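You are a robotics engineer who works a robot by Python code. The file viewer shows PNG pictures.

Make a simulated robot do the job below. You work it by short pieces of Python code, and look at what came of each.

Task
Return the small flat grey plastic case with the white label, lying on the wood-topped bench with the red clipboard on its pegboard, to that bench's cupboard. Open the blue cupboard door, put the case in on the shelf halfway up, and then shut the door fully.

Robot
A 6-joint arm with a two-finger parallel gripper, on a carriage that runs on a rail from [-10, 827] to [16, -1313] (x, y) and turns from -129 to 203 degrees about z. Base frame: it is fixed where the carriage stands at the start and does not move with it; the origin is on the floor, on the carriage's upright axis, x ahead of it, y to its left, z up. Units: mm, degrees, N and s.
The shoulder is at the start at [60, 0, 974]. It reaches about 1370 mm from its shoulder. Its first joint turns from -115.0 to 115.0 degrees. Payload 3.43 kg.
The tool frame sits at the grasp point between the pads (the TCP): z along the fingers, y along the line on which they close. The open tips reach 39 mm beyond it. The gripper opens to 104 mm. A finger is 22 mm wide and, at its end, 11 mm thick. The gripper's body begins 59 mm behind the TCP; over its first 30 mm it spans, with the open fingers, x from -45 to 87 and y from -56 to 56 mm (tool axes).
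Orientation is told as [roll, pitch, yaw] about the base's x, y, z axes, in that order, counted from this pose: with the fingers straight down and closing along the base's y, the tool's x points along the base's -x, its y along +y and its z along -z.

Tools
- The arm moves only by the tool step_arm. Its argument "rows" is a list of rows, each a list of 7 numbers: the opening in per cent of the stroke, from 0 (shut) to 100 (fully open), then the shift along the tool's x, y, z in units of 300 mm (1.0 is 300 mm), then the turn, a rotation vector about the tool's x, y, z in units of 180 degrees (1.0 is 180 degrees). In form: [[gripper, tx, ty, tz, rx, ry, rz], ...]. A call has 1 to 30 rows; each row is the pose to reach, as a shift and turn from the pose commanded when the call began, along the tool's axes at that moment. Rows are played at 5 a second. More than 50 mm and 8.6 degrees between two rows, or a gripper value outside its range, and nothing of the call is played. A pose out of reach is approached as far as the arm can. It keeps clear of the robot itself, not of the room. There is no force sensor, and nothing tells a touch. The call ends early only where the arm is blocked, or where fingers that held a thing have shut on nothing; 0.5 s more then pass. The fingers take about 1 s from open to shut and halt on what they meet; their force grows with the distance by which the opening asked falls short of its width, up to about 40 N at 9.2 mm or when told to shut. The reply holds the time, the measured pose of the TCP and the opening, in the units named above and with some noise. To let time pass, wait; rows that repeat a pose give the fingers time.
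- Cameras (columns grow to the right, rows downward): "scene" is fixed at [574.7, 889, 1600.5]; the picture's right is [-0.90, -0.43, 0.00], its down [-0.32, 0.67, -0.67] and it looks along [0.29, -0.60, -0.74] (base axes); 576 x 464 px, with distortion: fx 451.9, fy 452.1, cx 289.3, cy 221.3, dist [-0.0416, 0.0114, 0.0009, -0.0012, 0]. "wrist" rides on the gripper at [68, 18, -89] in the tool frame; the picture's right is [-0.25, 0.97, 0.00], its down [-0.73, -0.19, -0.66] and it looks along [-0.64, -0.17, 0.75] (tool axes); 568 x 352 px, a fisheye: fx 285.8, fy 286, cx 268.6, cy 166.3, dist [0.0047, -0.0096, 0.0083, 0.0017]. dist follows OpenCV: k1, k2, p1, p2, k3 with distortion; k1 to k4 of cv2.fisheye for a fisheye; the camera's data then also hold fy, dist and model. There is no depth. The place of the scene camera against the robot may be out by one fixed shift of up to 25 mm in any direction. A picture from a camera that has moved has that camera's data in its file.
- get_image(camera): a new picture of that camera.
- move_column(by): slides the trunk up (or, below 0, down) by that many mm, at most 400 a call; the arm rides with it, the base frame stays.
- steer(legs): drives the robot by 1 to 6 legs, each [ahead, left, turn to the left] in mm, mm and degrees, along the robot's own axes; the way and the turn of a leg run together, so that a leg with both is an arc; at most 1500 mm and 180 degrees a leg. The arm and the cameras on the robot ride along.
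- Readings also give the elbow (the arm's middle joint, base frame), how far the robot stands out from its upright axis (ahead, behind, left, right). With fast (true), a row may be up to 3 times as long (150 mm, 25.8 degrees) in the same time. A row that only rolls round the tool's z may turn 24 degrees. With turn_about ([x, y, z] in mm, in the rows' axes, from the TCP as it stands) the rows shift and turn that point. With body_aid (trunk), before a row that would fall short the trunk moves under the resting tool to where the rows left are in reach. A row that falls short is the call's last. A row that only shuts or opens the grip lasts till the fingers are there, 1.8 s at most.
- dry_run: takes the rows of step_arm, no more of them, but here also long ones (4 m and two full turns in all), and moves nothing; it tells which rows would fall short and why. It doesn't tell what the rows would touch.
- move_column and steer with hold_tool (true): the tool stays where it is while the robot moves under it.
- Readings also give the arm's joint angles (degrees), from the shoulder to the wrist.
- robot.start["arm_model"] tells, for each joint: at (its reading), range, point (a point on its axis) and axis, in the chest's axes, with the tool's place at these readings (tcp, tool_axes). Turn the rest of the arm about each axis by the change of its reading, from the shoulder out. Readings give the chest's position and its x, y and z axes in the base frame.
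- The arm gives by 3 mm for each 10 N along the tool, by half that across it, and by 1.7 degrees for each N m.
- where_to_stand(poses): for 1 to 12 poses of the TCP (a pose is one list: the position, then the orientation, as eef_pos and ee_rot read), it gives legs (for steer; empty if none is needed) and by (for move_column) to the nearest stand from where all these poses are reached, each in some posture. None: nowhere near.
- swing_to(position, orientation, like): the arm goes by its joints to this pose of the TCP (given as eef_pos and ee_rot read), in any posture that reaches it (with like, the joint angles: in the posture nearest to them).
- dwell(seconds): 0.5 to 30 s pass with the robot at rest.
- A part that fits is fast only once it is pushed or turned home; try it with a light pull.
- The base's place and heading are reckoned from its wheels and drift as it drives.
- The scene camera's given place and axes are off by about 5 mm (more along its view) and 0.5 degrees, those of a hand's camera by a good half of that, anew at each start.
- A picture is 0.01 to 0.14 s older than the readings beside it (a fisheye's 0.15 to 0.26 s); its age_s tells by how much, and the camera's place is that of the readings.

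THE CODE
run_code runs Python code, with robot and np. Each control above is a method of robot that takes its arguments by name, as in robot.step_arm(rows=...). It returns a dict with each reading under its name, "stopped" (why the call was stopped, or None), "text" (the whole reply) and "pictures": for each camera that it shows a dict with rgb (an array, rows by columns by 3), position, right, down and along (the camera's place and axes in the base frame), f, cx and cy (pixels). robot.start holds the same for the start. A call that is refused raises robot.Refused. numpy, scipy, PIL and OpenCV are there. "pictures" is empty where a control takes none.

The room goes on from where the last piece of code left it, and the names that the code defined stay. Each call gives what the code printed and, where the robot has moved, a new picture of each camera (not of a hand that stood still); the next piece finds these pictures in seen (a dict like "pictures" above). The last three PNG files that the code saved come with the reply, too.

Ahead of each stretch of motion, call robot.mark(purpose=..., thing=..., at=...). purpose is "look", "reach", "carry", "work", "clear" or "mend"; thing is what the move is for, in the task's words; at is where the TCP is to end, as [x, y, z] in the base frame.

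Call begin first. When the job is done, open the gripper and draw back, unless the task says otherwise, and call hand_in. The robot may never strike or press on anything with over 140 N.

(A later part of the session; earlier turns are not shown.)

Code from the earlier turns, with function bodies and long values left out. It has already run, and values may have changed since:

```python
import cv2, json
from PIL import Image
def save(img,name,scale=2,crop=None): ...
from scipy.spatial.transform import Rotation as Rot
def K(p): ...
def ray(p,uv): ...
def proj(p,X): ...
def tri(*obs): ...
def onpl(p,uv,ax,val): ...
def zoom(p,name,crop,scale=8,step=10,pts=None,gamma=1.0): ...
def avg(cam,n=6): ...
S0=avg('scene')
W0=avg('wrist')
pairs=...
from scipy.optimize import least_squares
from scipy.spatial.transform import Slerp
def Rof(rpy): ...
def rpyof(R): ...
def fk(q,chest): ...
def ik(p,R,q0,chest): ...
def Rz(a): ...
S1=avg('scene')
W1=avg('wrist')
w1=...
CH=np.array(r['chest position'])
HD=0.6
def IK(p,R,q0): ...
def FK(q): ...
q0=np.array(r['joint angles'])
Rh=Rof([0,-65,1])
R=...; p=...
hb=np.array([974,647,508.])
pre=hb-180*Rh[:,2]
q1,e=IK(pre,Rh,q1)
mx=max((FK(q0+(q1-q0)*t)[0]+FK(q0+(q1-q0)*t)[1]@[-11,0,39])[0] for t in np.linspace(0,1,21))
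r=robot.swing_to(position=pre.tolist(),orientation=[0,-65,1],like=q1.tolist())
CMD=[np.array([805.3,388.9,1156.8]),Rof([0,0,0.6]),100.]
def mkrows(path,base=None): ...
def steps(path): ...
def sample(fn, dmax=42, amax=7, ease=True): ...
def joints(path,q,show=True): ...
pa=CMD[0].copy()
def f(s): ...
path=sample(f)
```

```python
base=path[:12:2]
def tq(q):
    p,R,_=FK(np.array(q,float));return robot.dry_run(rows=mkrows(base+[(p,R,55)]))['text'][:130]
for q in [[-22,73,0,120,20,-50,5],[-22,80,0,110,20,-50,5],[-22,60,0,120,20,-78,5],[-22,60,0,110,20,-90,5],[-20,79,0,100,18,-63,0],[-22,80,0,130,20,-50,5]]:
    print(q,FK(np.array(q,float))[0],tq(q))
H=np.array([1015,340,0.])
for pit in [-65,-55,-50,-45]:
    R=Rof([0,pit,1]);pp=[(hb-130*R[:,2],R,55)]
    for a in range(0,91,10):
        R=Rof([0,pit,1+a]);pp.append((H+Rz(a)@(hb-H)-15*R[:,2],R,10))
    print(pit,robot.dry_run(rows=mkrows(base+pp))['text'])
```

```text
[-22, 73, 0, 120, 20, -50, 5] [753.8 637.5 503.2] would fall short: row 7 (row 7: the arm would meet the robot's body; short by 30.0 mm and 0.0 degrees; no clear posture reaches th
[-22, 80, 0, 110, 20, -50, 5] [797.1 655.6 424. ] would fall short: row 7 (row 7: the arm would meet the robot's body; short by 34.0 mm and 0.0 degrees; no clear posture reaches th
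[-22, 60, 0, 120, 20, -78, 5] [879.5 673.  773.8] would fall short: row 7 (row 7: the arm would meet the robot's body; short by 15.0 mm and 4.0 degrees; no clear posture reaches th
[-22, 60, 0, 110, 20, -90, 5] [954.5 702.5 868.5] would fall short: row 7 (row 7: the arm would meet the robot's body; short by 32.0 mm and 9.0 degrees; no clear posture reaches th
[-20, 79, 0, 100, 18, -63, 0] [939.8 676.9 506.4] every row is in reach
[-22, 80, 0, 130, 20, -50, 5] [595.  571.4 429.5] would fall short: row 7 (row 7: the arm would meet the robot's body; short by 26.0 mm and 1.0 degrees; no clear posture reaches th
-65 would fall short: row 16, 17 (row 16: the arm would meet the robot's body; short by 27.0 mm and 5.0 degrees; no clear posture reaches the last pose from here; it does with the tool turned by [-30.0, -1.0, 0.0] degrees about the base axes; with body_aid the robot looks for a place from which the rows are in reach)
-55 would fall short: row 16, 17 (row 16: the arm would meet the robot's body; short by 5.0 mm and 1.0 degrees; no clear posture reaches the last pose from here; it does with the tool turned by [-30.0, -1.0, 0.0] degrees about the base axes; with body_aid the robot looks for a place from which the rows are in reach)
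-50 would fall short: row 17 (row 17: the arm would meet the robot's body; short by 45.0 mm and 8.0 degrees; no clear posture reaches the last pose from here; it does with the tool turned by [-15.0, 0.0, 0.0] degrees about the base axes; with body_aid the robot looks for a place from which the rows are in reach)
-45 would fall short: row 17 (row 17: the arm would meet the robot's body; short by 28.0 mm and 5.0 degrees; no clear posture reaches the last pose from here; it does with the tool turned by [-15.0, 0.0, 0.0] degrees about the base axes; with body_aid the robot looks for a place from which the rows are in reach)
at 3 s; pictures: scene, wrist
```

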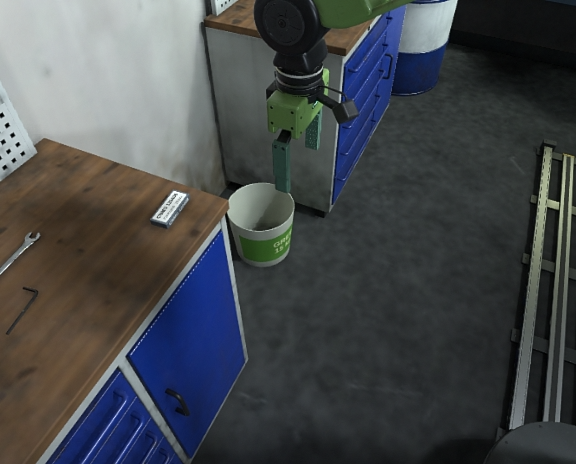

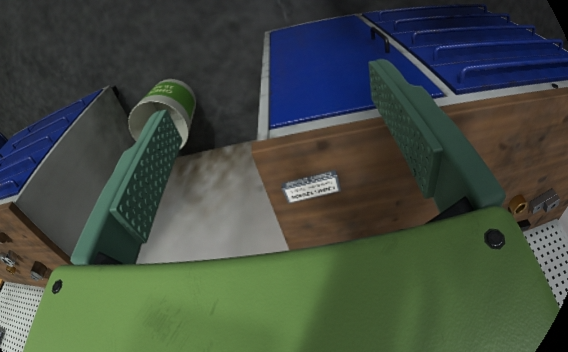

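```python
def okq(q):
    q=np.array(q,float)
    pp=[(*FK(q0+(q-q0)*t)[:2],55) for t in np.linspace(0,1,9)[1:]]
    t=robot.dry_run(rows=mkrows(pp))['text'];return t.startswith('every')
import time
t0=time.time()
for j2,j4 in [(40,110),(60,100),(79,105)]:
    print(j2,j4,[(j1,int(okq([j1,j2,0,j4,0,-50,0]))) for j1 in [-45,-30,-24,-21,-18,18,21,24,27,30,45]])
print(time.time()-t0)
```

```text
40 110 [(-45, 0), (-30, 0), (-24, 0), (-21, 1), (-18, 1), (18, 1), (21, 1), (24, 0), (27, 0), (30, 0), (45, 0)]
60 100 [(-45, 0), (-30, 0), (-24, 0), (-21, 1), (-18, 1), (18, 1), (21, 1), (24, 0), (27, 0), (30, 0), (45, 0)]
79 105 [(-45, 0), (-30, 0), (-24, 0), (-21, 1), (-18, 1), (18, 1), (21, 1), (24, 0), (27, 0), (30, 0), (45, 0)]
15.052727222442627
at 3 s; pictures: scene, wrist
```

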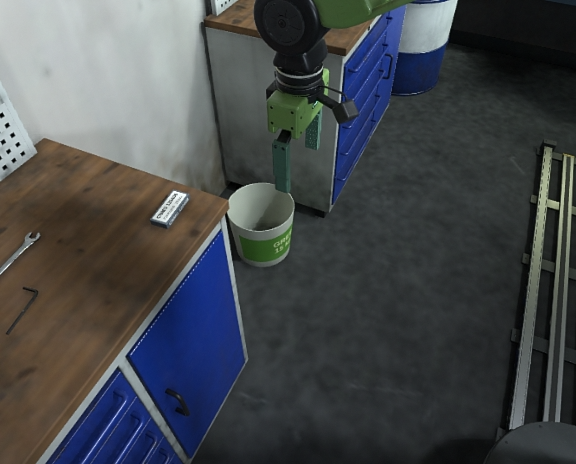

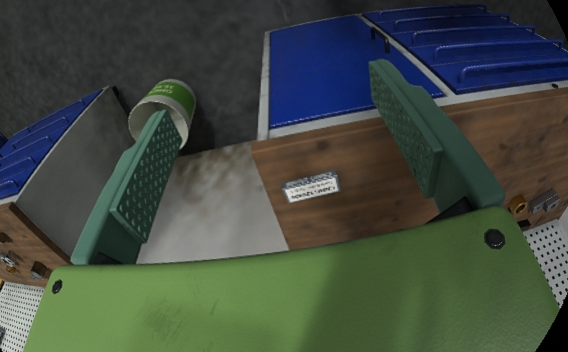

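```python
def play(path,check=True):
    global CMD,r,Q
    rows=mkrows(path)
    if check:
        t=robot.dry_run(rows=rows)['text']
        assert t.startswith('every'),t
    r=robot.step_arm(rows=rows)
    CMD=[np.array(path[-1][0],float),path[-1][1],path[-1][2]]
    Q=np.array(r['joint angles'])
    print('stopped',r['stopped'],'| t',r['t'],'pos',r['eef_pos'],'rot',r['ee_rot'],'open',r['opening'],'q',r['joint angles'],'chest',r['chest position'])
    print('   cmd',CMD[0],rpyof(CMD[1]),'err',np.array(r['eef_pos'])-CMD[0])
    return r
Rh=Rof([0,-45,-5]);pre=hb+Rz(-5)@[-85,0,45]
q1,e=IK(pre,Rh,q1);print(pre,q1)
path=sample(f);print(len(path),steps(path));joints(path,q0)
robot.mark(purpose="reach",thing="blue cupboard door handle",at=(hb-22*Rh[:,2]).round().tolist())
play(path)
```

```text
[889.3 654.4 553. ] [-20.2  70.3   0.  107.1  27.  -42.7  -1.6]
18 (np.float64(40.544379220975195), np.float64(4.106740613671564))
[ 807.3  395.4 1142.1] [ 0.5 -0.9  0.5] 99 [ 1.6 25.8  0.  98.   0.7 55.3 -1.9] 
[ 811.4  408.3 1112.6] [ 1.5 -2.5  0.3] 97 [  0.9  26.9   0.  100.3   2.   50.4  -1.9] 
[ 816.6  424.5 1075.8] [ 2.6 -4.5 -0.1] 94 [  0.   28.5   0.  102.8   3.6  44.2  -1.9] 
[ 821.7  440.7 1039. ] [ 3.5 -6.5 -0.7] 91 [ -1.   30.2   0.  105.1   5.3  38.1  -1.8] 
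[ 826.8  456.9 1002.2] [ 4.3 -8.5 -1.4] 88 [ -2.1  32.2   0.  107.2   6.9  32.   -1.8] 
[831.9 473.1 965.4] [  4.9 -10.6  -2.2] 86 [ -3.2  34.4   0.  109.    8.6  25.9  -1.8] 
[837.1 489.3 928.5] [  5.2 -12.7  -3. ] 83 [ -4.5  36.8   0.  110.5  10.2  19.7  -1.8] 
[842.2 505.5 891.7] [  5.4 -14.9  -3.7] 80 [ -5.8  39.3   0.  111.7  11.9  13.6  -1.8] 
[847.3 521.7 854.9] [  5.5 -17.3  -4.4] 77 [ -7.1  42.1   0.  112.6  13.5   7.5  -1.8] 
[852.4 537.8 818.1] [  5.3 -19.8  -5.1] 75 [ -8.6  45.    0.  113.3  15.2   1.4  -1.8] 
[857.6 554.  781.3] [  5.  -22.5  -5.6] 72 [-10.1  48.    0.  113.6  16.8  -4.7  -1.7] 
[862.7 570.2 744.4] [  4.5 -25.4  -5.9] 69 [-11.7  51.2   0.  113.5  18.5 -10.9  -1.7] 
[867.8 586.4 707.6] [  3.8 -28.5  -6.1] 67 [-13.3  54.6   0.  113.2  20.1 -17.   -1.7] 
[872.9 602.6 670.8] [  3.1 -32.   -6.1] 64 [-15.   58.1   0.  112.4  21.8 -23.1  -1.7] 
[878.1 618.8 634. ] [  2.2 -35.7  -6. ] 61 [-16.6  61.8   0.  111.3  23.4 -29.2  -1.7] 
[883.2 635.  597.2] [  1.2 -39.7  -5.6] 58 [-18.3  65.6   0.  109.7  25.1 -35.4  -1.7] 
[887.3 647.9 567.7] [  0.4 -43.2  -5.2] 56 [-19.6  68.7   0.  108.1  26.4 -40.3  -1.6] 
[889.3 654.4 553. ] [ -0. -45.  -5.] 55 [-20.2  70.3   0.  107.1  27.  -42.7  -1.6] 
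stopped None | t 6.9 pos [892.4, 655.3, 554.5] rot [-0.1, -44.9, -5.2] open 58.2 q [-20.3, 70.3, 0.0, 107.0, 27.4, -42.5, -1.9] chest [-6.1, 406.9, 973.6]
   cmd [889.3 654.4 553. ] [ -0. -45.  -5.] err [3.1 0.9 1.5]
at 7 s; pictures: scene, wrist
```

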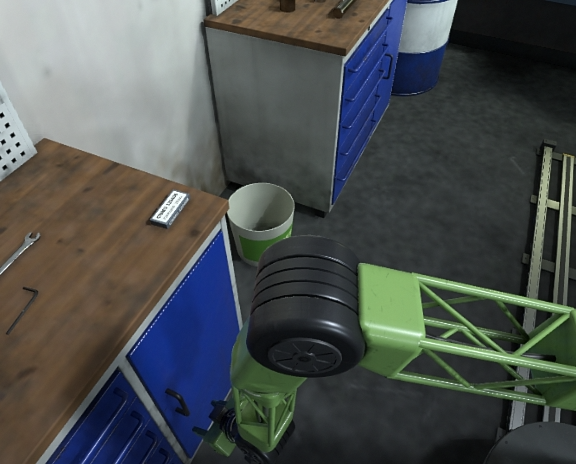

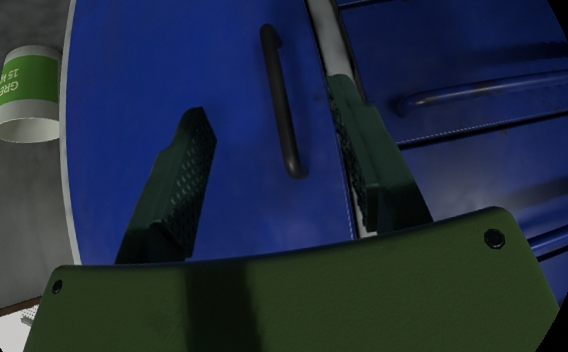

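```python
S2=avg('scene');W2=avg('wrist')
print(W2['position'],CMD[0]+CMD[1]@[68,18,-89],FK(Q)[0])
P=[[1007,646.6,567],[974,647,565],[1007,647.5,449],[974,647,452],hb]
print(proj(W2,P))
zoom(W2,'a.png',(220,0,380,200),5,pts=proj(W2,P),gamma=.55)
zoom(S2,'b.png',(150,370,280,464),8,gamma=.6,pts=proj(S2,[CMD[0]+CMD[1]@t for t in [(11,-29,39),(-11,-29,39),(11,40,39),(-11,40,39)]]))
zoom(W2,'c.png',(0,0,160,352),3,step=20,pts=proj(W2,[[1017,337.5,z] for z in range(300,800,50)]),gamma=.6)
```

```text
[782.6 682.3 567.5] [780.3 682.  567.8] [889.9 654.9 553.3]
[[301.1 184.9]
 [293.7 183.2]
 [275.2  50.2]
 [264.8  36.3]
 [278.5 103.4]]
at 7 s; pictures: a.png, b.png, c.png
```

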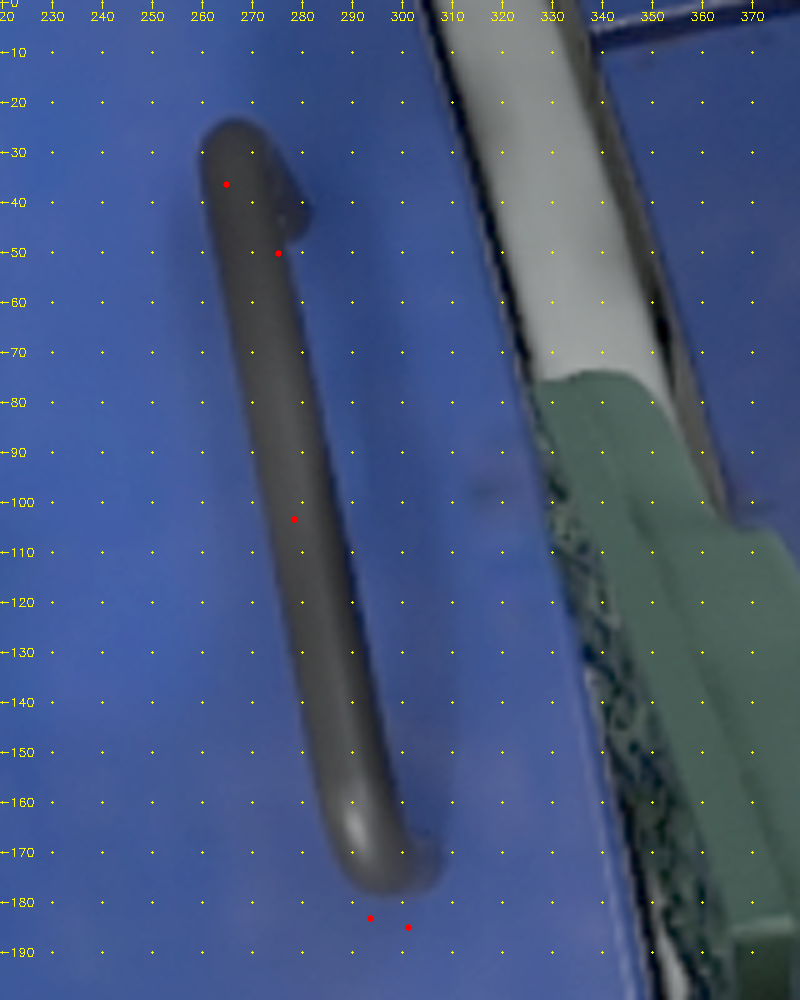

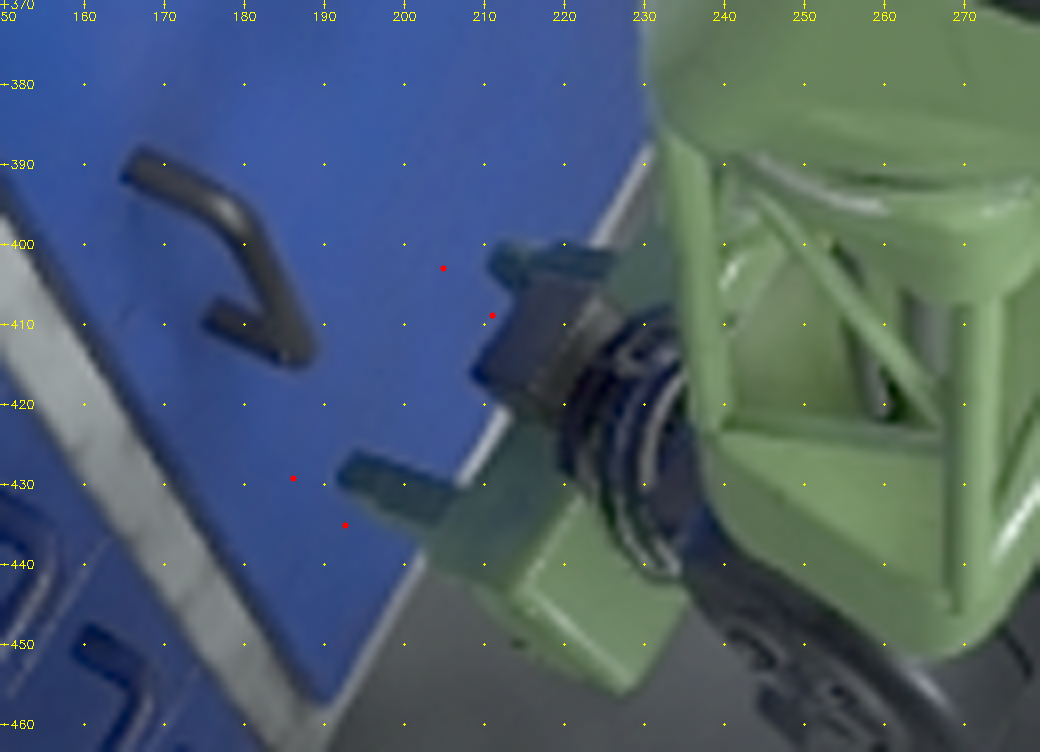

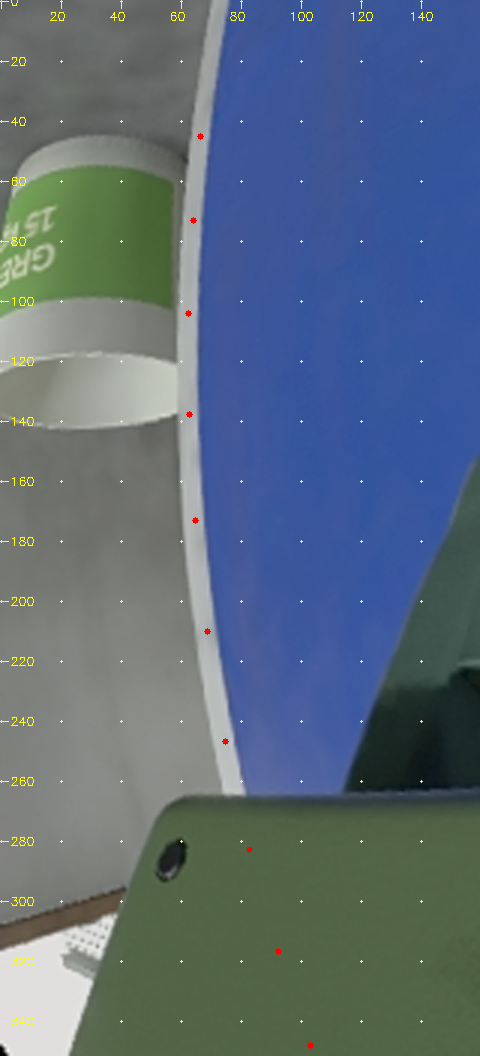

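```python
POSE={'0':(np.array([811.0,-25.4,1157.6]),Rof([0,0,0])),'1':(np.array([805.3,388.8,1156.5]),Rof([0,0.05,0.6])),'2':(np.array([890.8,655.,553.8]),Rof([-.05,-44.95,-5.1]))}
for k,W in zip('012',[W0,W1,W2]):
    p,R=POSE[k];print(R.T@(W['position']-p),np.round(1000*R.T@W['right']),np.round(1000*R.T@W['along']))
camp=np.mean([POSE[k][1].T@(W['position']-POSE[k][0]) for k,W in zip('012',[W0,W1,W2])],0)
camR=Rot.from_matrix([POSE[k][1].T@np.stack([W['right'],W['down'],W['along']],1) for k,W in zip('012',[W0,W1,W2])]).mean().as_matrix()
def mk(base,pos,Rc):
    d=dict(base);d['position']=pos;d['right'],d['down'],d['along']=Rc.T;return d
def rv(x): return Rot.from_rotvec(np.radians(x)).as_matrix()
SR=Rot.from_matrix(np.stack([S0['right'],S0['down'],S0['along']],1)).as_matrix()
OBS=[] # (view,name,uv,sigma)
for k,(a,b) in pairs.items():
    sg=1.5 if 'corner' in k and k[0]=='h' else .7
    OBS+=[('S',k,a,sg),('0',k,b,sg),('1',k,w1[k],sg)]
OBS+=[('2','h top base',(302,171.7),.7),('2','h bot base',(276,42),.7),('2','h top corner',(294.5,168.5),2),('2','h bot corner',(266.5,30.5),2),('S','door top free',(129,356),1),('1','door top free',(442,93),1)]
FO=[('S','1',(11,-52,39),(316.5,149.5)),('S','1',(-11,-52,39),(305,146.5)),('S','1',(11,63,39),(287.3,192.8)),('S','1',(-11,63,39),(275,189.2)),
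('S','2',(-11,40,39),(191.3,429.3)),('S','2',(-11,29,39),(194,426)),('S','2',(-11,-29,39),(210.3,402.5)),('S','2',(-11,-40,39),(212.5,399.5)),
('1','1',(11,52,39),(368,61)),('1','1',(-11,52,39),(371,100)),('1','1',(11,-52,39),(165.5,110.5)),('1','1',(-11,-52,39),(182,140))]
def bundle(show=True):
    global CAL,PTS,CAMS
    names=sorted({o[1] for o in OBS});views=list(POSE)
    def unpack(x):
        cams={'S':mk(S0,S0['position']+x[:3],rv(x[3:6])@SR)};poses={}
        for i,v in enumerate(views):
            d=x[12+6*i:18+6*i];p,R=POSE[v];p=p+d[:3];R=rv(d[3:])@R;poses[v]=(p,R)
            cams[v]=mk(W0,p+R@(camp+x[6:9]),R@rv(x[9:12])@camR)
        return cams,poses,dict(zip(names,x[12+6*len(views):].reshape(-1,3)))
    sig=np.r_[[15]*3,[.5]*3,[3]*3,[.3]*3,np.concatenate([[6,8,1,.1,.1,.4] if v=='0' else [1,1,1,.1,.1,.1] for v in views])]
    def res(x):
        cams,poses,pts=unpack(x)
        e=[x[:len(sig)]/sig]
        for v,n,uv,sg in OBS: e.append((proj(cams[v],pts[n])[0]-uv)/sg)
        for v,k,t,uv in FO: e.append((proj(cams[v],poses[k][0]+poses[k][1]@t)[0]-uv)/(.8 if v=='S' else 2))
        return np.concatenate(e)
    cams,_,_=unpack(np.zeros(len(sig)+3*len(names)))
    x0=np.r_[np.zeros(len(sig)),np.concatenate([tri(*[(cams[v],uv) for v,nn,uv,sg in OBS if nn==n])[0] for n in names])]
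    o=least_squares(res,x0,loss='soft_l1',x_scale='jac')
    CAL=o.x[:12];CAMS,_,PTS=unpack(o.x)
    print('rms',np.sqrt(np.mean(o.fun**2)),'max',np.abs(o.fun).max());print(np.array2string(o.x[:len(sig)].reshape(-1,6),precision=2))
    if show:
        for n in names: print(n,PTS[n])
bundle()
def wcam(W,p,R): return mk(W,p+R@(camp+CAL[6:9]),R@rv(CAL[9:12])@camR)
def scam(S): return mk(S,S0['position']+CAL[:3],rv(CAL[3:6])@SR)
```

```text
[ 68.   15.8 -88.1] [-253.  968.   -0.] [-634. -166.  756.]
[ 67.4  17.3 -88.3] [-254.  967.    1.] [-635. -168.  754.]
[ 68.3  17.5 -87.6] [-253.  968.    2.] [-634. -167.  755.]
rms 0.44106046882119426 max 2.566871532215857
[[-0.05  4.85 -5.3   0.03 -0.65 -0.09]
 [-1.54  1.64  1.82  0.23 -0.77  0.16]
 [-2.   -1.06 -0.13 -0.03  0.01 -0.  ]
 [ 0.56 -0.19  0.19 -0.01 -0.04 -0.02]
 [-0.48  0.18 -0.03  0.01 -0.    0.01]]
case +y +x [1127.2  441.   897.6]
case +y -x [1086.9  436.6  896.6]
case -y +x [1138.5  342.   894.8]
case -y -x [1097.9  339.1  893.9]
door bot free [1027.7  681.7  110. ]
door bot hinge [1033.5  334.7  101.7]
door top free [1023.9  680.2  795.7]
door top hinge [1026.7  334.7  799.3]
h bot base [1022.4  647.9  438.4]
h bot corner [989.1 647.4 443.5]
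h top base [1021.   647.3  560. ]
h top corner [987.9 647.3 557.8]
knot [1030.2  421.3  879.6]
top corner [1019.7  305.4  875.7]
at 7 s; pictures: none, as the robot has not moved
```

```python
CON=[('door top hinge','door bot hinge',[0,1],1.),('door top free','door bot free',[0,1],1.),('h top base','h bot base',[0,1],.3),('h top corner','h bot corner',[0,1],.5),
('door top hinge','door top free',[2],1.),('door bot hinge','door bot free',[2],1.),('knot','top corner',[2],1.),('case +y +x','case -y +x',[2],.5),('case +y -x','case -y +x',[2],.5),('case -y -x','case -y +x',[2],.5)]
def bundle(show=True):
    global CAL,PTS,CAMS
    names=sorted({o[1] for o in OBS});views=list(POSE)
    def unpack(x):
        cams={'S':mk(S0,S0['position']+x[:3],rv(x[3:6])@SR)};poses={}
        for i,v in enumerate(views):
            d=x[12+6*i:18+6*i];p,R=POSE[v];p=p+d[:3];R=rv(d[3:])@R;poses[v]=(p,R)
            cams[v]=mk(W0,p+R@(camp+x[6:9]),R@rv(x[9:12])@camR)
        return cams,poses,dict(zip(names,x[12+6*len(views):].reshape(-1,3)))
    sig=np.r_[[15]*3,[.5]*3,[3]*3,[.3]*3,np.concatenate([[6,8,1,.1,.1,.4] if v=='0' else [1,1,1,.15,.15,.15] for v in views])]
    def res(x):
        cams,poses,pts=unpack(x)
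        e=[x[:len(sig)]/sig]
        for v,n,uv,sg in OBS: e.append((proj(cams[v],pts[n])[0]-uv)/sg)
        for v,k,t,uv in FO: e.append((proj(cams[v],poses[k][0]+poses[k][1]@t)[0]-uv)/(.8 if v=='S' else 2))
        for a,b,ax,sg in CON: e.append((pts[a]-pts[b])[ax]/sg)
        return np.concatenate(e)
    cams,_,_=unpack(np.zeros(len(sig)+3*len(names)))
    x0=np.r_[np.zeros(len(sig)),np.concatenate([tri(*[(cams[v],uv) for v,nn,uv,sg in OBS if nn==n])[0] for n in names])]
    o=least_squares(res,x0,x_scale='jac')
    CAL=o.x[:12];CAMS,_,PTS=unpack(o.x)
    sd=np.sqrt(np.diag(np.linalg.inv(o.jac.T@o.jac)))[len(sig):].reshape(-1,3)
    print('rms',np.sqrt(np.mean(o.fun**2)),'max',np.abs(o.fun).max());print(np.array2string(o.x[:len(sig)].reshape(-1,6),precision=2))
    if show:
        for n,s_ in zip(names,sd): print(n,PTS[n],'+-',s_)
bundle()
import itertools
def boxedges(lo,hi):
    C=np.array(list(itertools.product(*zip(lo,hi))),float)
    return [(C[i],C[j]) for i in range(8) for j in range(i) if bin(i^j).count('1')==1]
def overlay(cam,name,crop,scale,edges,gamma=.6):
    zoom(cam,name,crop,scale,gamma=gamma,step=10 if scale>=5 else 20);im=np.array(Image.open(name))
    for a,b in edges:
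        uv=(proj(cam,np.linspace(a,b,10))-crop[:2]+.5)*scale
        cv2.polylines(im,[uv.round().astype(np.int32)],False,(255,60,60),1,cv2.LINE_AA)
    Image.fromarray(im).save(name)
def fingers(p,R,op): return [(p+R@a,p+R@b) for sg in(1,-1) for a,b in boxedges([-11,sg*op/2,-39],[11,sg*(op/2+11),39])]
overlay(scam(S2),'a.png',(160,380,245,460),12,fingers(*POSE['2'],58)+[(PTS['h top corner'],PTS['h bot corner'])])
overlay(wcam(W2,*POSE['2']),'b.png',(90,0,450,280),3,fingers(*POSE['2'],58)+[(PTS['h top corner'],PTS['h bot corner'])])
overlay(scam(S1),'c.png',(260,90,340,200),9,fingers(*POSE['1'],104))
```

```text
rms 0.48486055396533717 max 1.4225264336022292
[[ 3.58  8.17 -4.17 -0.11 -0.42 -0.26]
 [-2.3   1.7   1.23  0.28 -0.42  0.19]
 [-0.18  0.7  -0.26 -0.03  0.02 -0.06]
 [ 1.14  0.03  0.5   0.01 -0.13 -0.08]
 [-1.15 -0.08 -0.22 -0.03  0.   -0.  ]]
case +y +x [1128.2  440.6  895.1] +- [2.2 1.6 1.7]
case +y -x [1087.5  436.6  895. ] +- [2.  1.5 1.7]
case -y +x [1137.4  341.4  894.9] +- [2.3 1.8 1.7]
case -y -x [1096.5  338.7  894.8] +- [2.1 1.7 1.7]
door bot free [1023.6  680.3  110.1] +- [2.1 1.7 5.1]
door bot hinge [1026.9  334.4  110. ] +- [2.1 1.7 5.1]
door top free [1023.3  680.2  797.5] +- [2.1 1.6 2.2]
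door top hinge [1026.7  334.4  797.9] +- [2.  1.6 2.2]
h bot base [1020.2  647.2  438.3] +- [1.7 1.2 1.8]
h bot corner [986.9 647.  443.5] +- [2.4 1.5 2.7]
h top base [1020.1  647.1  559.3] +- [1.7 1.2 1.4]
h top corner [986.9 647.  557.3] +- [2.4 1.5 1.8]
knot [1030.8  421.   877.7] +- [1.8 1.4 1.9]
top corner [1018.3  305.3  877.1] +- [1.9 1.6 1.9]
at 7 s; pictures: a.png, b.png, c.png
```

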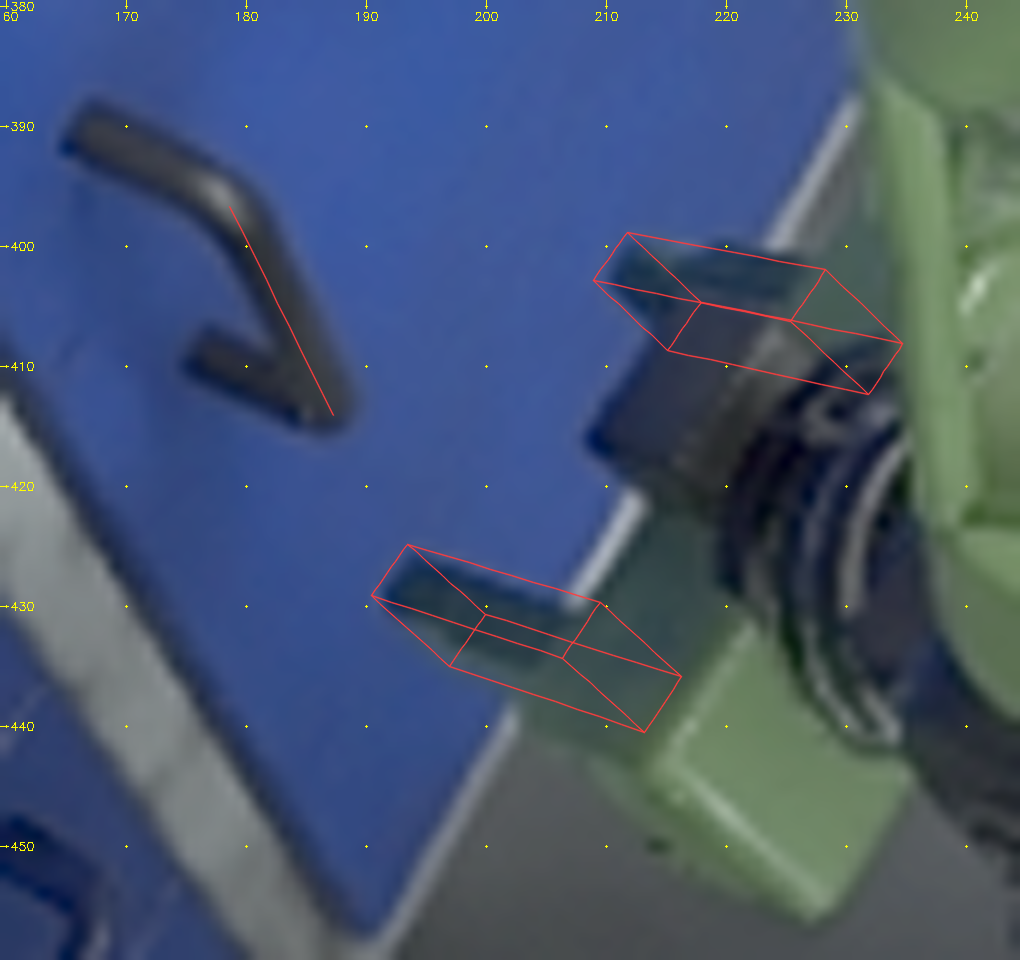

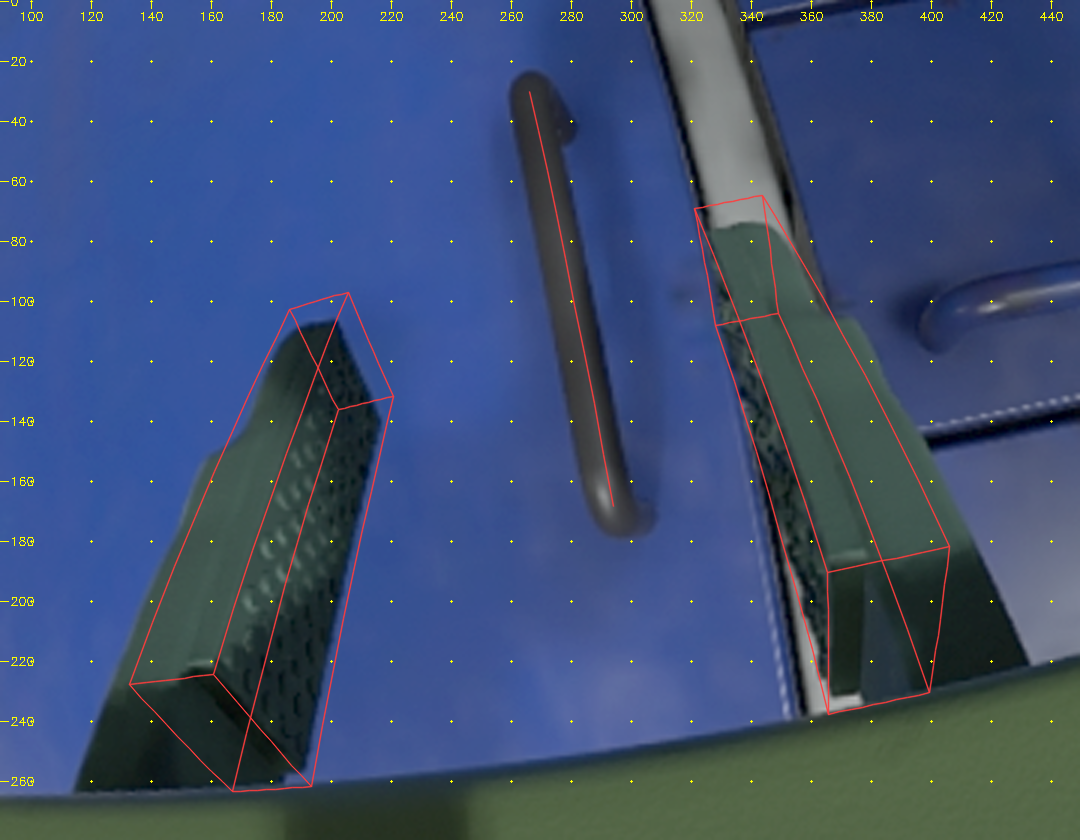

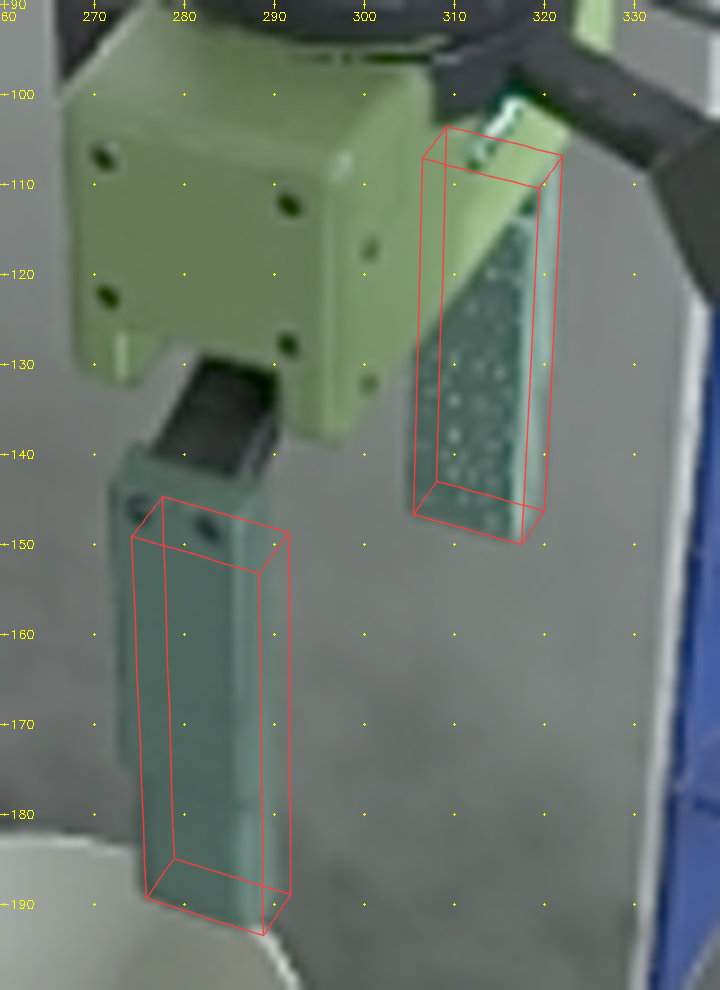

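```python
TC=wcam(W0,np.zeros(3),np.eye(3))
print(TC['position'])
for nm,uv,y in [('104 tip',(368,61),52),('104 tip-',(371,100),52),('104 back',(432,151),52),('104 L',(165.5,110.5),-52),('104 L-',(182,140),-52),('104 Lback',(117,209),-52),('58 tip',(327,76),29),('58 back',(364,184),29),('58 L',(202,106),-29),('58 L-',(217,139),-29),('58 Lback',(160,220),-29)]:
    print(nm,onpl(TC,uv,1,y),onpl(TC,uv,0,-11 if nm[-1]=='-' else 11))
overlay(wcam(W1,*POSE['1']),'b.png',(60,0,520,280),3,fingers(*POSE['1'],104))
```

```text
[ 65.6  18.6 -86.8]
104 tip [10.9 52.  38.3] [11.  51.9 38.1]
104 tip- [-11.2  52.   38.9] [-11.   51.9  38.7]
104 back [ 10.4  52.  -29.4] [ 11.   51.7 -30. ]
104 L [ 10.6 -52.   37.5] [ 11.  -51.5  36.7]
104 L- [-10.  -52.   38.4] [-11.  -52.9  40.1]
104 Lback [ 10.2 -52.  -28.8] [ 11.  -51.  -29.6]
58 tip [17.1 29.  16.7] [11.  30.3 29.8]
58 back [ 12.   29.  -37.8] [ 11.   29.2 -36.9]
58 L [ 10.8 -29.   29.9] [ 11.  -28.8  29.5]
58 L- [ -9.4 -29.   30. ] [-11.  -30.   32.5]
58 Lback [ 11.8 -29.  -38. ] [ 11.  -29.7 -37.4]
at 7 s; pictures: b.png
```

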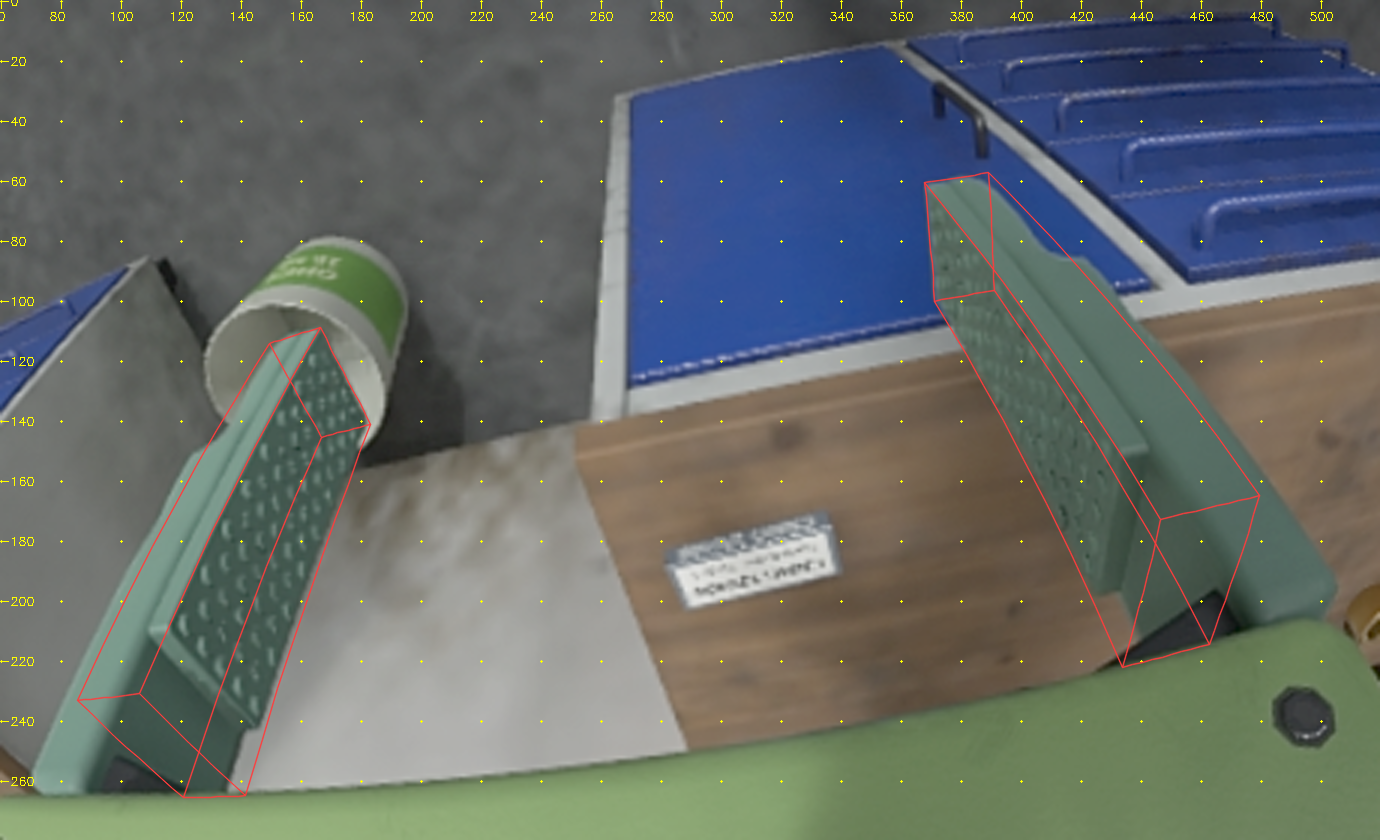

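```python
def tipz(op): return 39-(104-op)*0.175
FO=[(v,k,(t[0],t[1],tipz(58)) if k=='2' else t,uv) for v,k,t,uv in FO]
def fingers(p,R,op): return [(p+R@a,p+R@b) for sg in(1,-1) for a,b in boxedges([-11,sg*op/2,tipz(op)-67.5],[11,sg*(op/2+11),tipz(op)])]
bundle()
print([onpl(CAMS['S'],uv,1,PTS['h top base'][1]) for uv in [(181,400),(183.2,405),(185.6,410)]])
overlay(scam(S2),'a.png',(160,380,245,460),12,fingers(*POSE['2'],58)+[(PTS['h top corner'],PTS['h bot corner'])])
```

```text
rms 0.43424387848438434 max 1.3779733485419652
[[ 2.69  6.67 -4.65 -0.12 -0.3  -0.08]
 [-2.31  1.52  1.09  0.28 -0.35  0.1 ]
 [-0.18  1.37 -0.26 -0.03  0.02 -0.02]
 [ 0.62  0.03  0.44  0.02 -0.11 -0.03]
 [-0.63 -0.09 -0.16 -0.03  0.   -0.02]]
case +y +x [1126.4  441.4  895. ] +- [2.2 1.6 1.7]
case +y -x [1085.8  437.3  895. ] +- [2.  1.5 1.7]
case -y +x [1135.8  342.4  894.9] +- [2.3 1.8 1.7]
case -y -x [1095.   339.6  894.7] +- [2.1 1.7 1.7]
door bot free [1020.5  680.4  110.6] +- [2.1 1.7 5.1]
door bot hinge [1024.8  335.   110.4] +- [2.1 1.7 5.1]
door top free [1020.3  680.3  798.1] +- [2.1 1.6 2.2]
door top hinge [1024.8  335.   798.5] +- [2.  1.6 2.2]
h bot base [1017.4  647.6  439.8] +- [1.7 1.2 1.8]
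h bot corner [984.1 647.4 445.1] +- [2.4 1.5 2.7]
h top base [1017.3  647.5  559.4] +- [1.7 1.2 1.4]
h top corner [984.1 647.4 557.4] +- [2.4 1.5 1.8]
knot [1029.2  421.5  877.8] +- [1.8 1.4 1.9]
top corner [1017.   306.   877.2] +- [1.9 1.6 1.9]
[array([980.2, 647.5, 543.1]), array([981.1, 647.5, 510.5]), array([981.2, 647.5, 477.1])]
at 7 s; pictures: a.png
```

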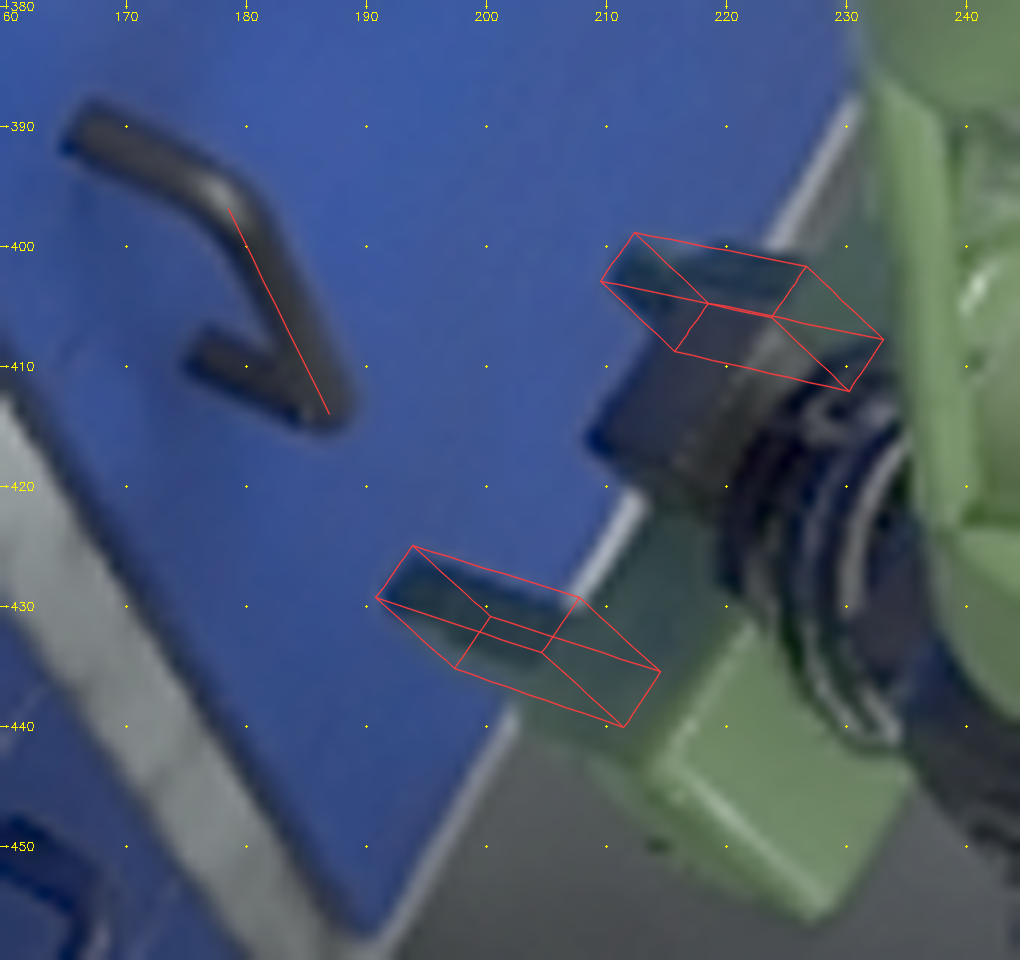

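```python
CMD=[np.array([890.3,654.9,553.6]),Rof([-.03,-44.97,-5.08]),55.]
hb=np.array([981.5,647.5,502.]);H=np.array([1024.,337.5,0])
def line(p1,R1,g1,start=None):
    p0,Ra,g0=start or CMD;p0=np.array(p0,float);p1=np.array(p1,float);sl=Slerp([0,1],Rot.from_matrix([Ra,R1]))
    return lambda s:(p0+(p1-p0)*s,sl(min(1,s)).as_matrix(),g0+(g1-g0)*s)
pg=hb-3*Rh[:,2]
path=sample(line(pg,Rh,36),dmax=25)
path+=[(pg,Rh,0)]
robot.mark(purpose="reach",thing="blue cupboard door handle",at=pg.round().tolist())
play(path)
S3=avg('scene');W3=avg('wrist')
overlay(wcam(W3,*CMD[:2]),'a.png',(130,0,430,280),3,fingers(*CMD[:2],r['opening'])+[(hb-[0,0,55],hb+[0,0,55])],gamma=.5)
overlay(scam(S3),'b.png',(140,370,245,460),9,fingers(*CMD[:2],r['opening']))
```

```text
stopped None | t 9.3 pos [979.3, 647.1, 503.8] rot [-0.1, -44.9, -4.8] open 12.2 q [-17.5, 75.8, 0.0, 93.3, 28.8, -35.0, -7.6] chest [-4.0, 407.4, 974.8]
   cmd [979.4 647.7 504.1] [  0. -45.  -5.] err [-0.1 -0.6 -0.3]
at 9 s; pictures: scene, wrist, a.png, b.png
```

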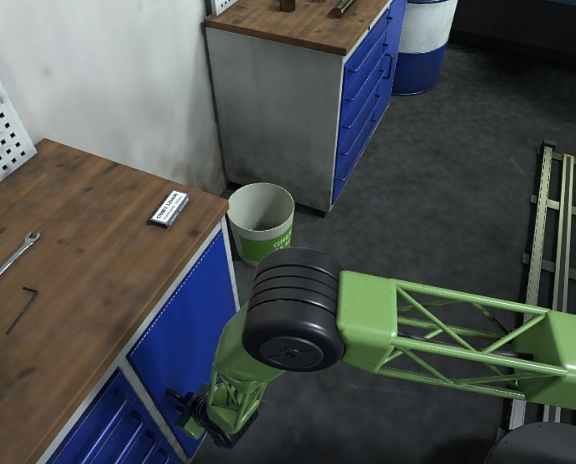

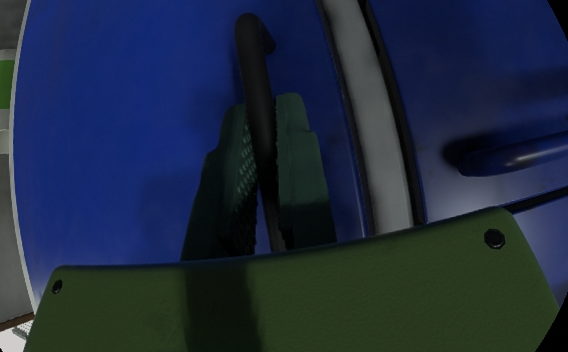

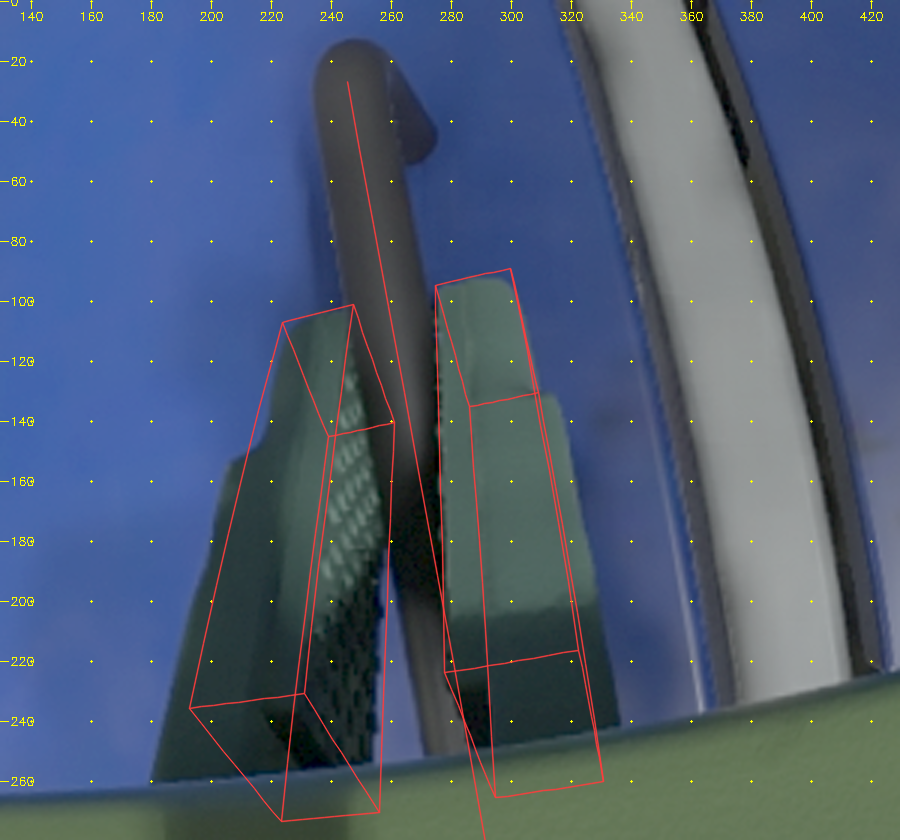

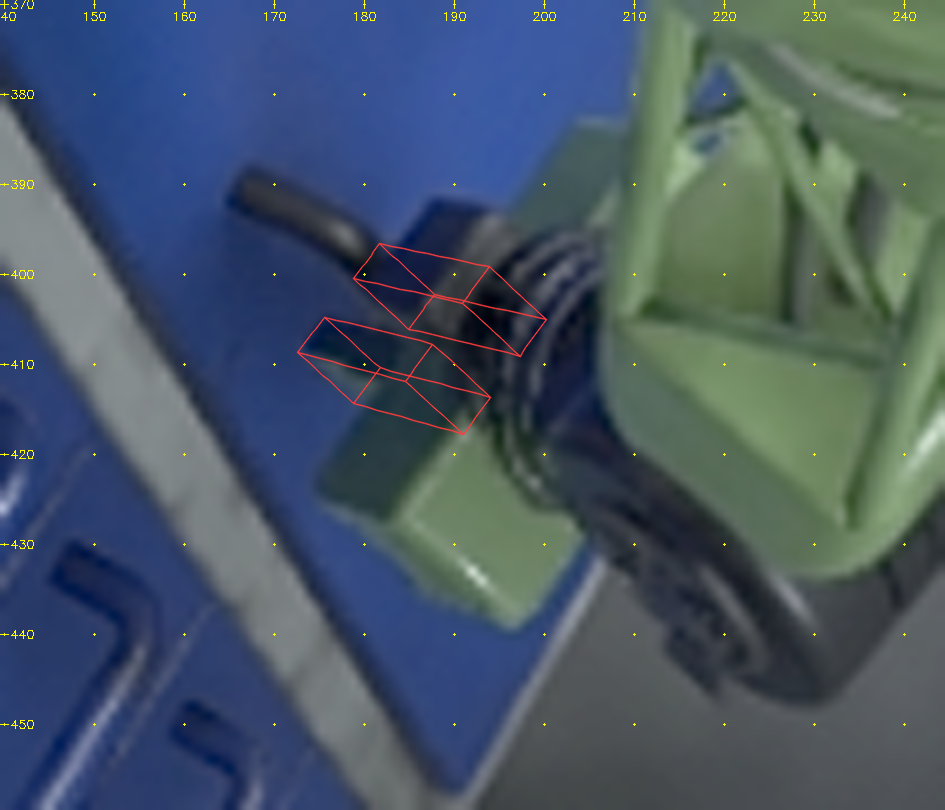

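```python
def door(a,Hh=None,g=0):
    Hh=H if Hh is None else Hh
    return Hh+Rz(a)@(pg-Hh),Rz(a)@Rh,g
A=78
robot.mark(purpose="work",thing="blue cupboard door",at=door(A)[0].round().tolist())
print(robot.dry_run(rows=mkrows([door(a) for a in np.linspace(0,A,14)[1:]]))['text'])
path=[door(a) for a in [0.7,2,4,7,10.5,14.5,18.5,22.5,26.5,30.5,34,36]]
play(path)
e=np.array(r['eef_pos'])-CMD[0];print('door-frame err',Rz(-36)@e,Rz(-36)@(FK(Q)[0]-CMD[0]))
```

```text
every row is in reach
stopped None | t 12.1 pos [803.7, 563.3, 504.6] rot [0.0, -45.2, 31.5] open 12.2 q [-6.4, 74.4, 0.0, 118.0, -20.4, -56.7, -6.2] chest [-4.2, 407.4, 974.9]
   cmd [805.6 562.2 504.1] [  0. -45.  31.] err [-1.9  1.1  0.5]
door-frame err [-0.9  2.   0.5] [-2.1  1.3 -0. ]
at 12 s; pictures: scene, wrist
```

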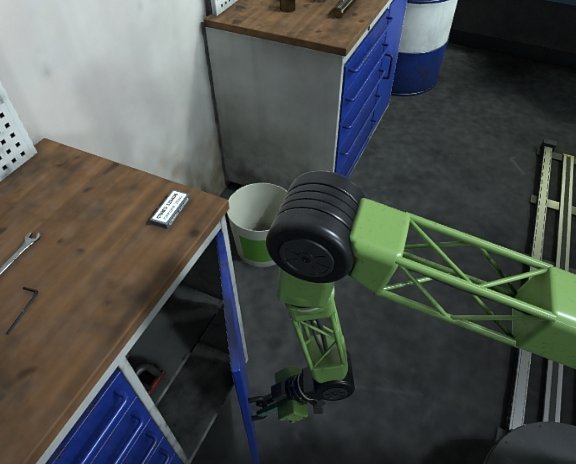

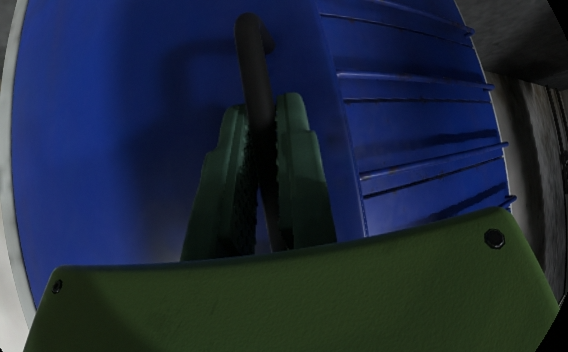

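```python
S4=avg('scene');W4=avg('wrist')
H2=np.array([1021.,337.,0])
path=[door(a,H+(H2-H)*min(1,(a-36)/15)) for a in [38,41.5,45.5,49.5,53.5,57.5,61.5,65.5,69.5,73,75.8,77.3,78]]
play(path);H=H2
e=np.array(r['eef_pos'])-CMD[0];print('door-frame err',Rz(-A)@e,Rz(-A)@(FK(Q)[0]-CMD[0]))
S5=avg('scene',10);W5=avg('wrist')
zoom(S5,'a.png',(110,215,340,464),5,gamma=.5)
```

```text
stopped None | t 15.0 pos [707.7, 361.2, 504.9] rot [0.0, -45.1, 73.3] open 12.2 q [18.2, 74.3, 0.0, 116.3, -80.4, -46.1, -15.0] chest [-4.2, 407.3, 974.8]
   cmd [708.5 360.9 504.1] [ -0. -45.  73.] err [-0.8  0.3  0.8]
door-frame err [0.1 0.8 0.8] [-1.3  2.1 -0.1]
at 15 s; pictures: scene, wrist, a.png
```

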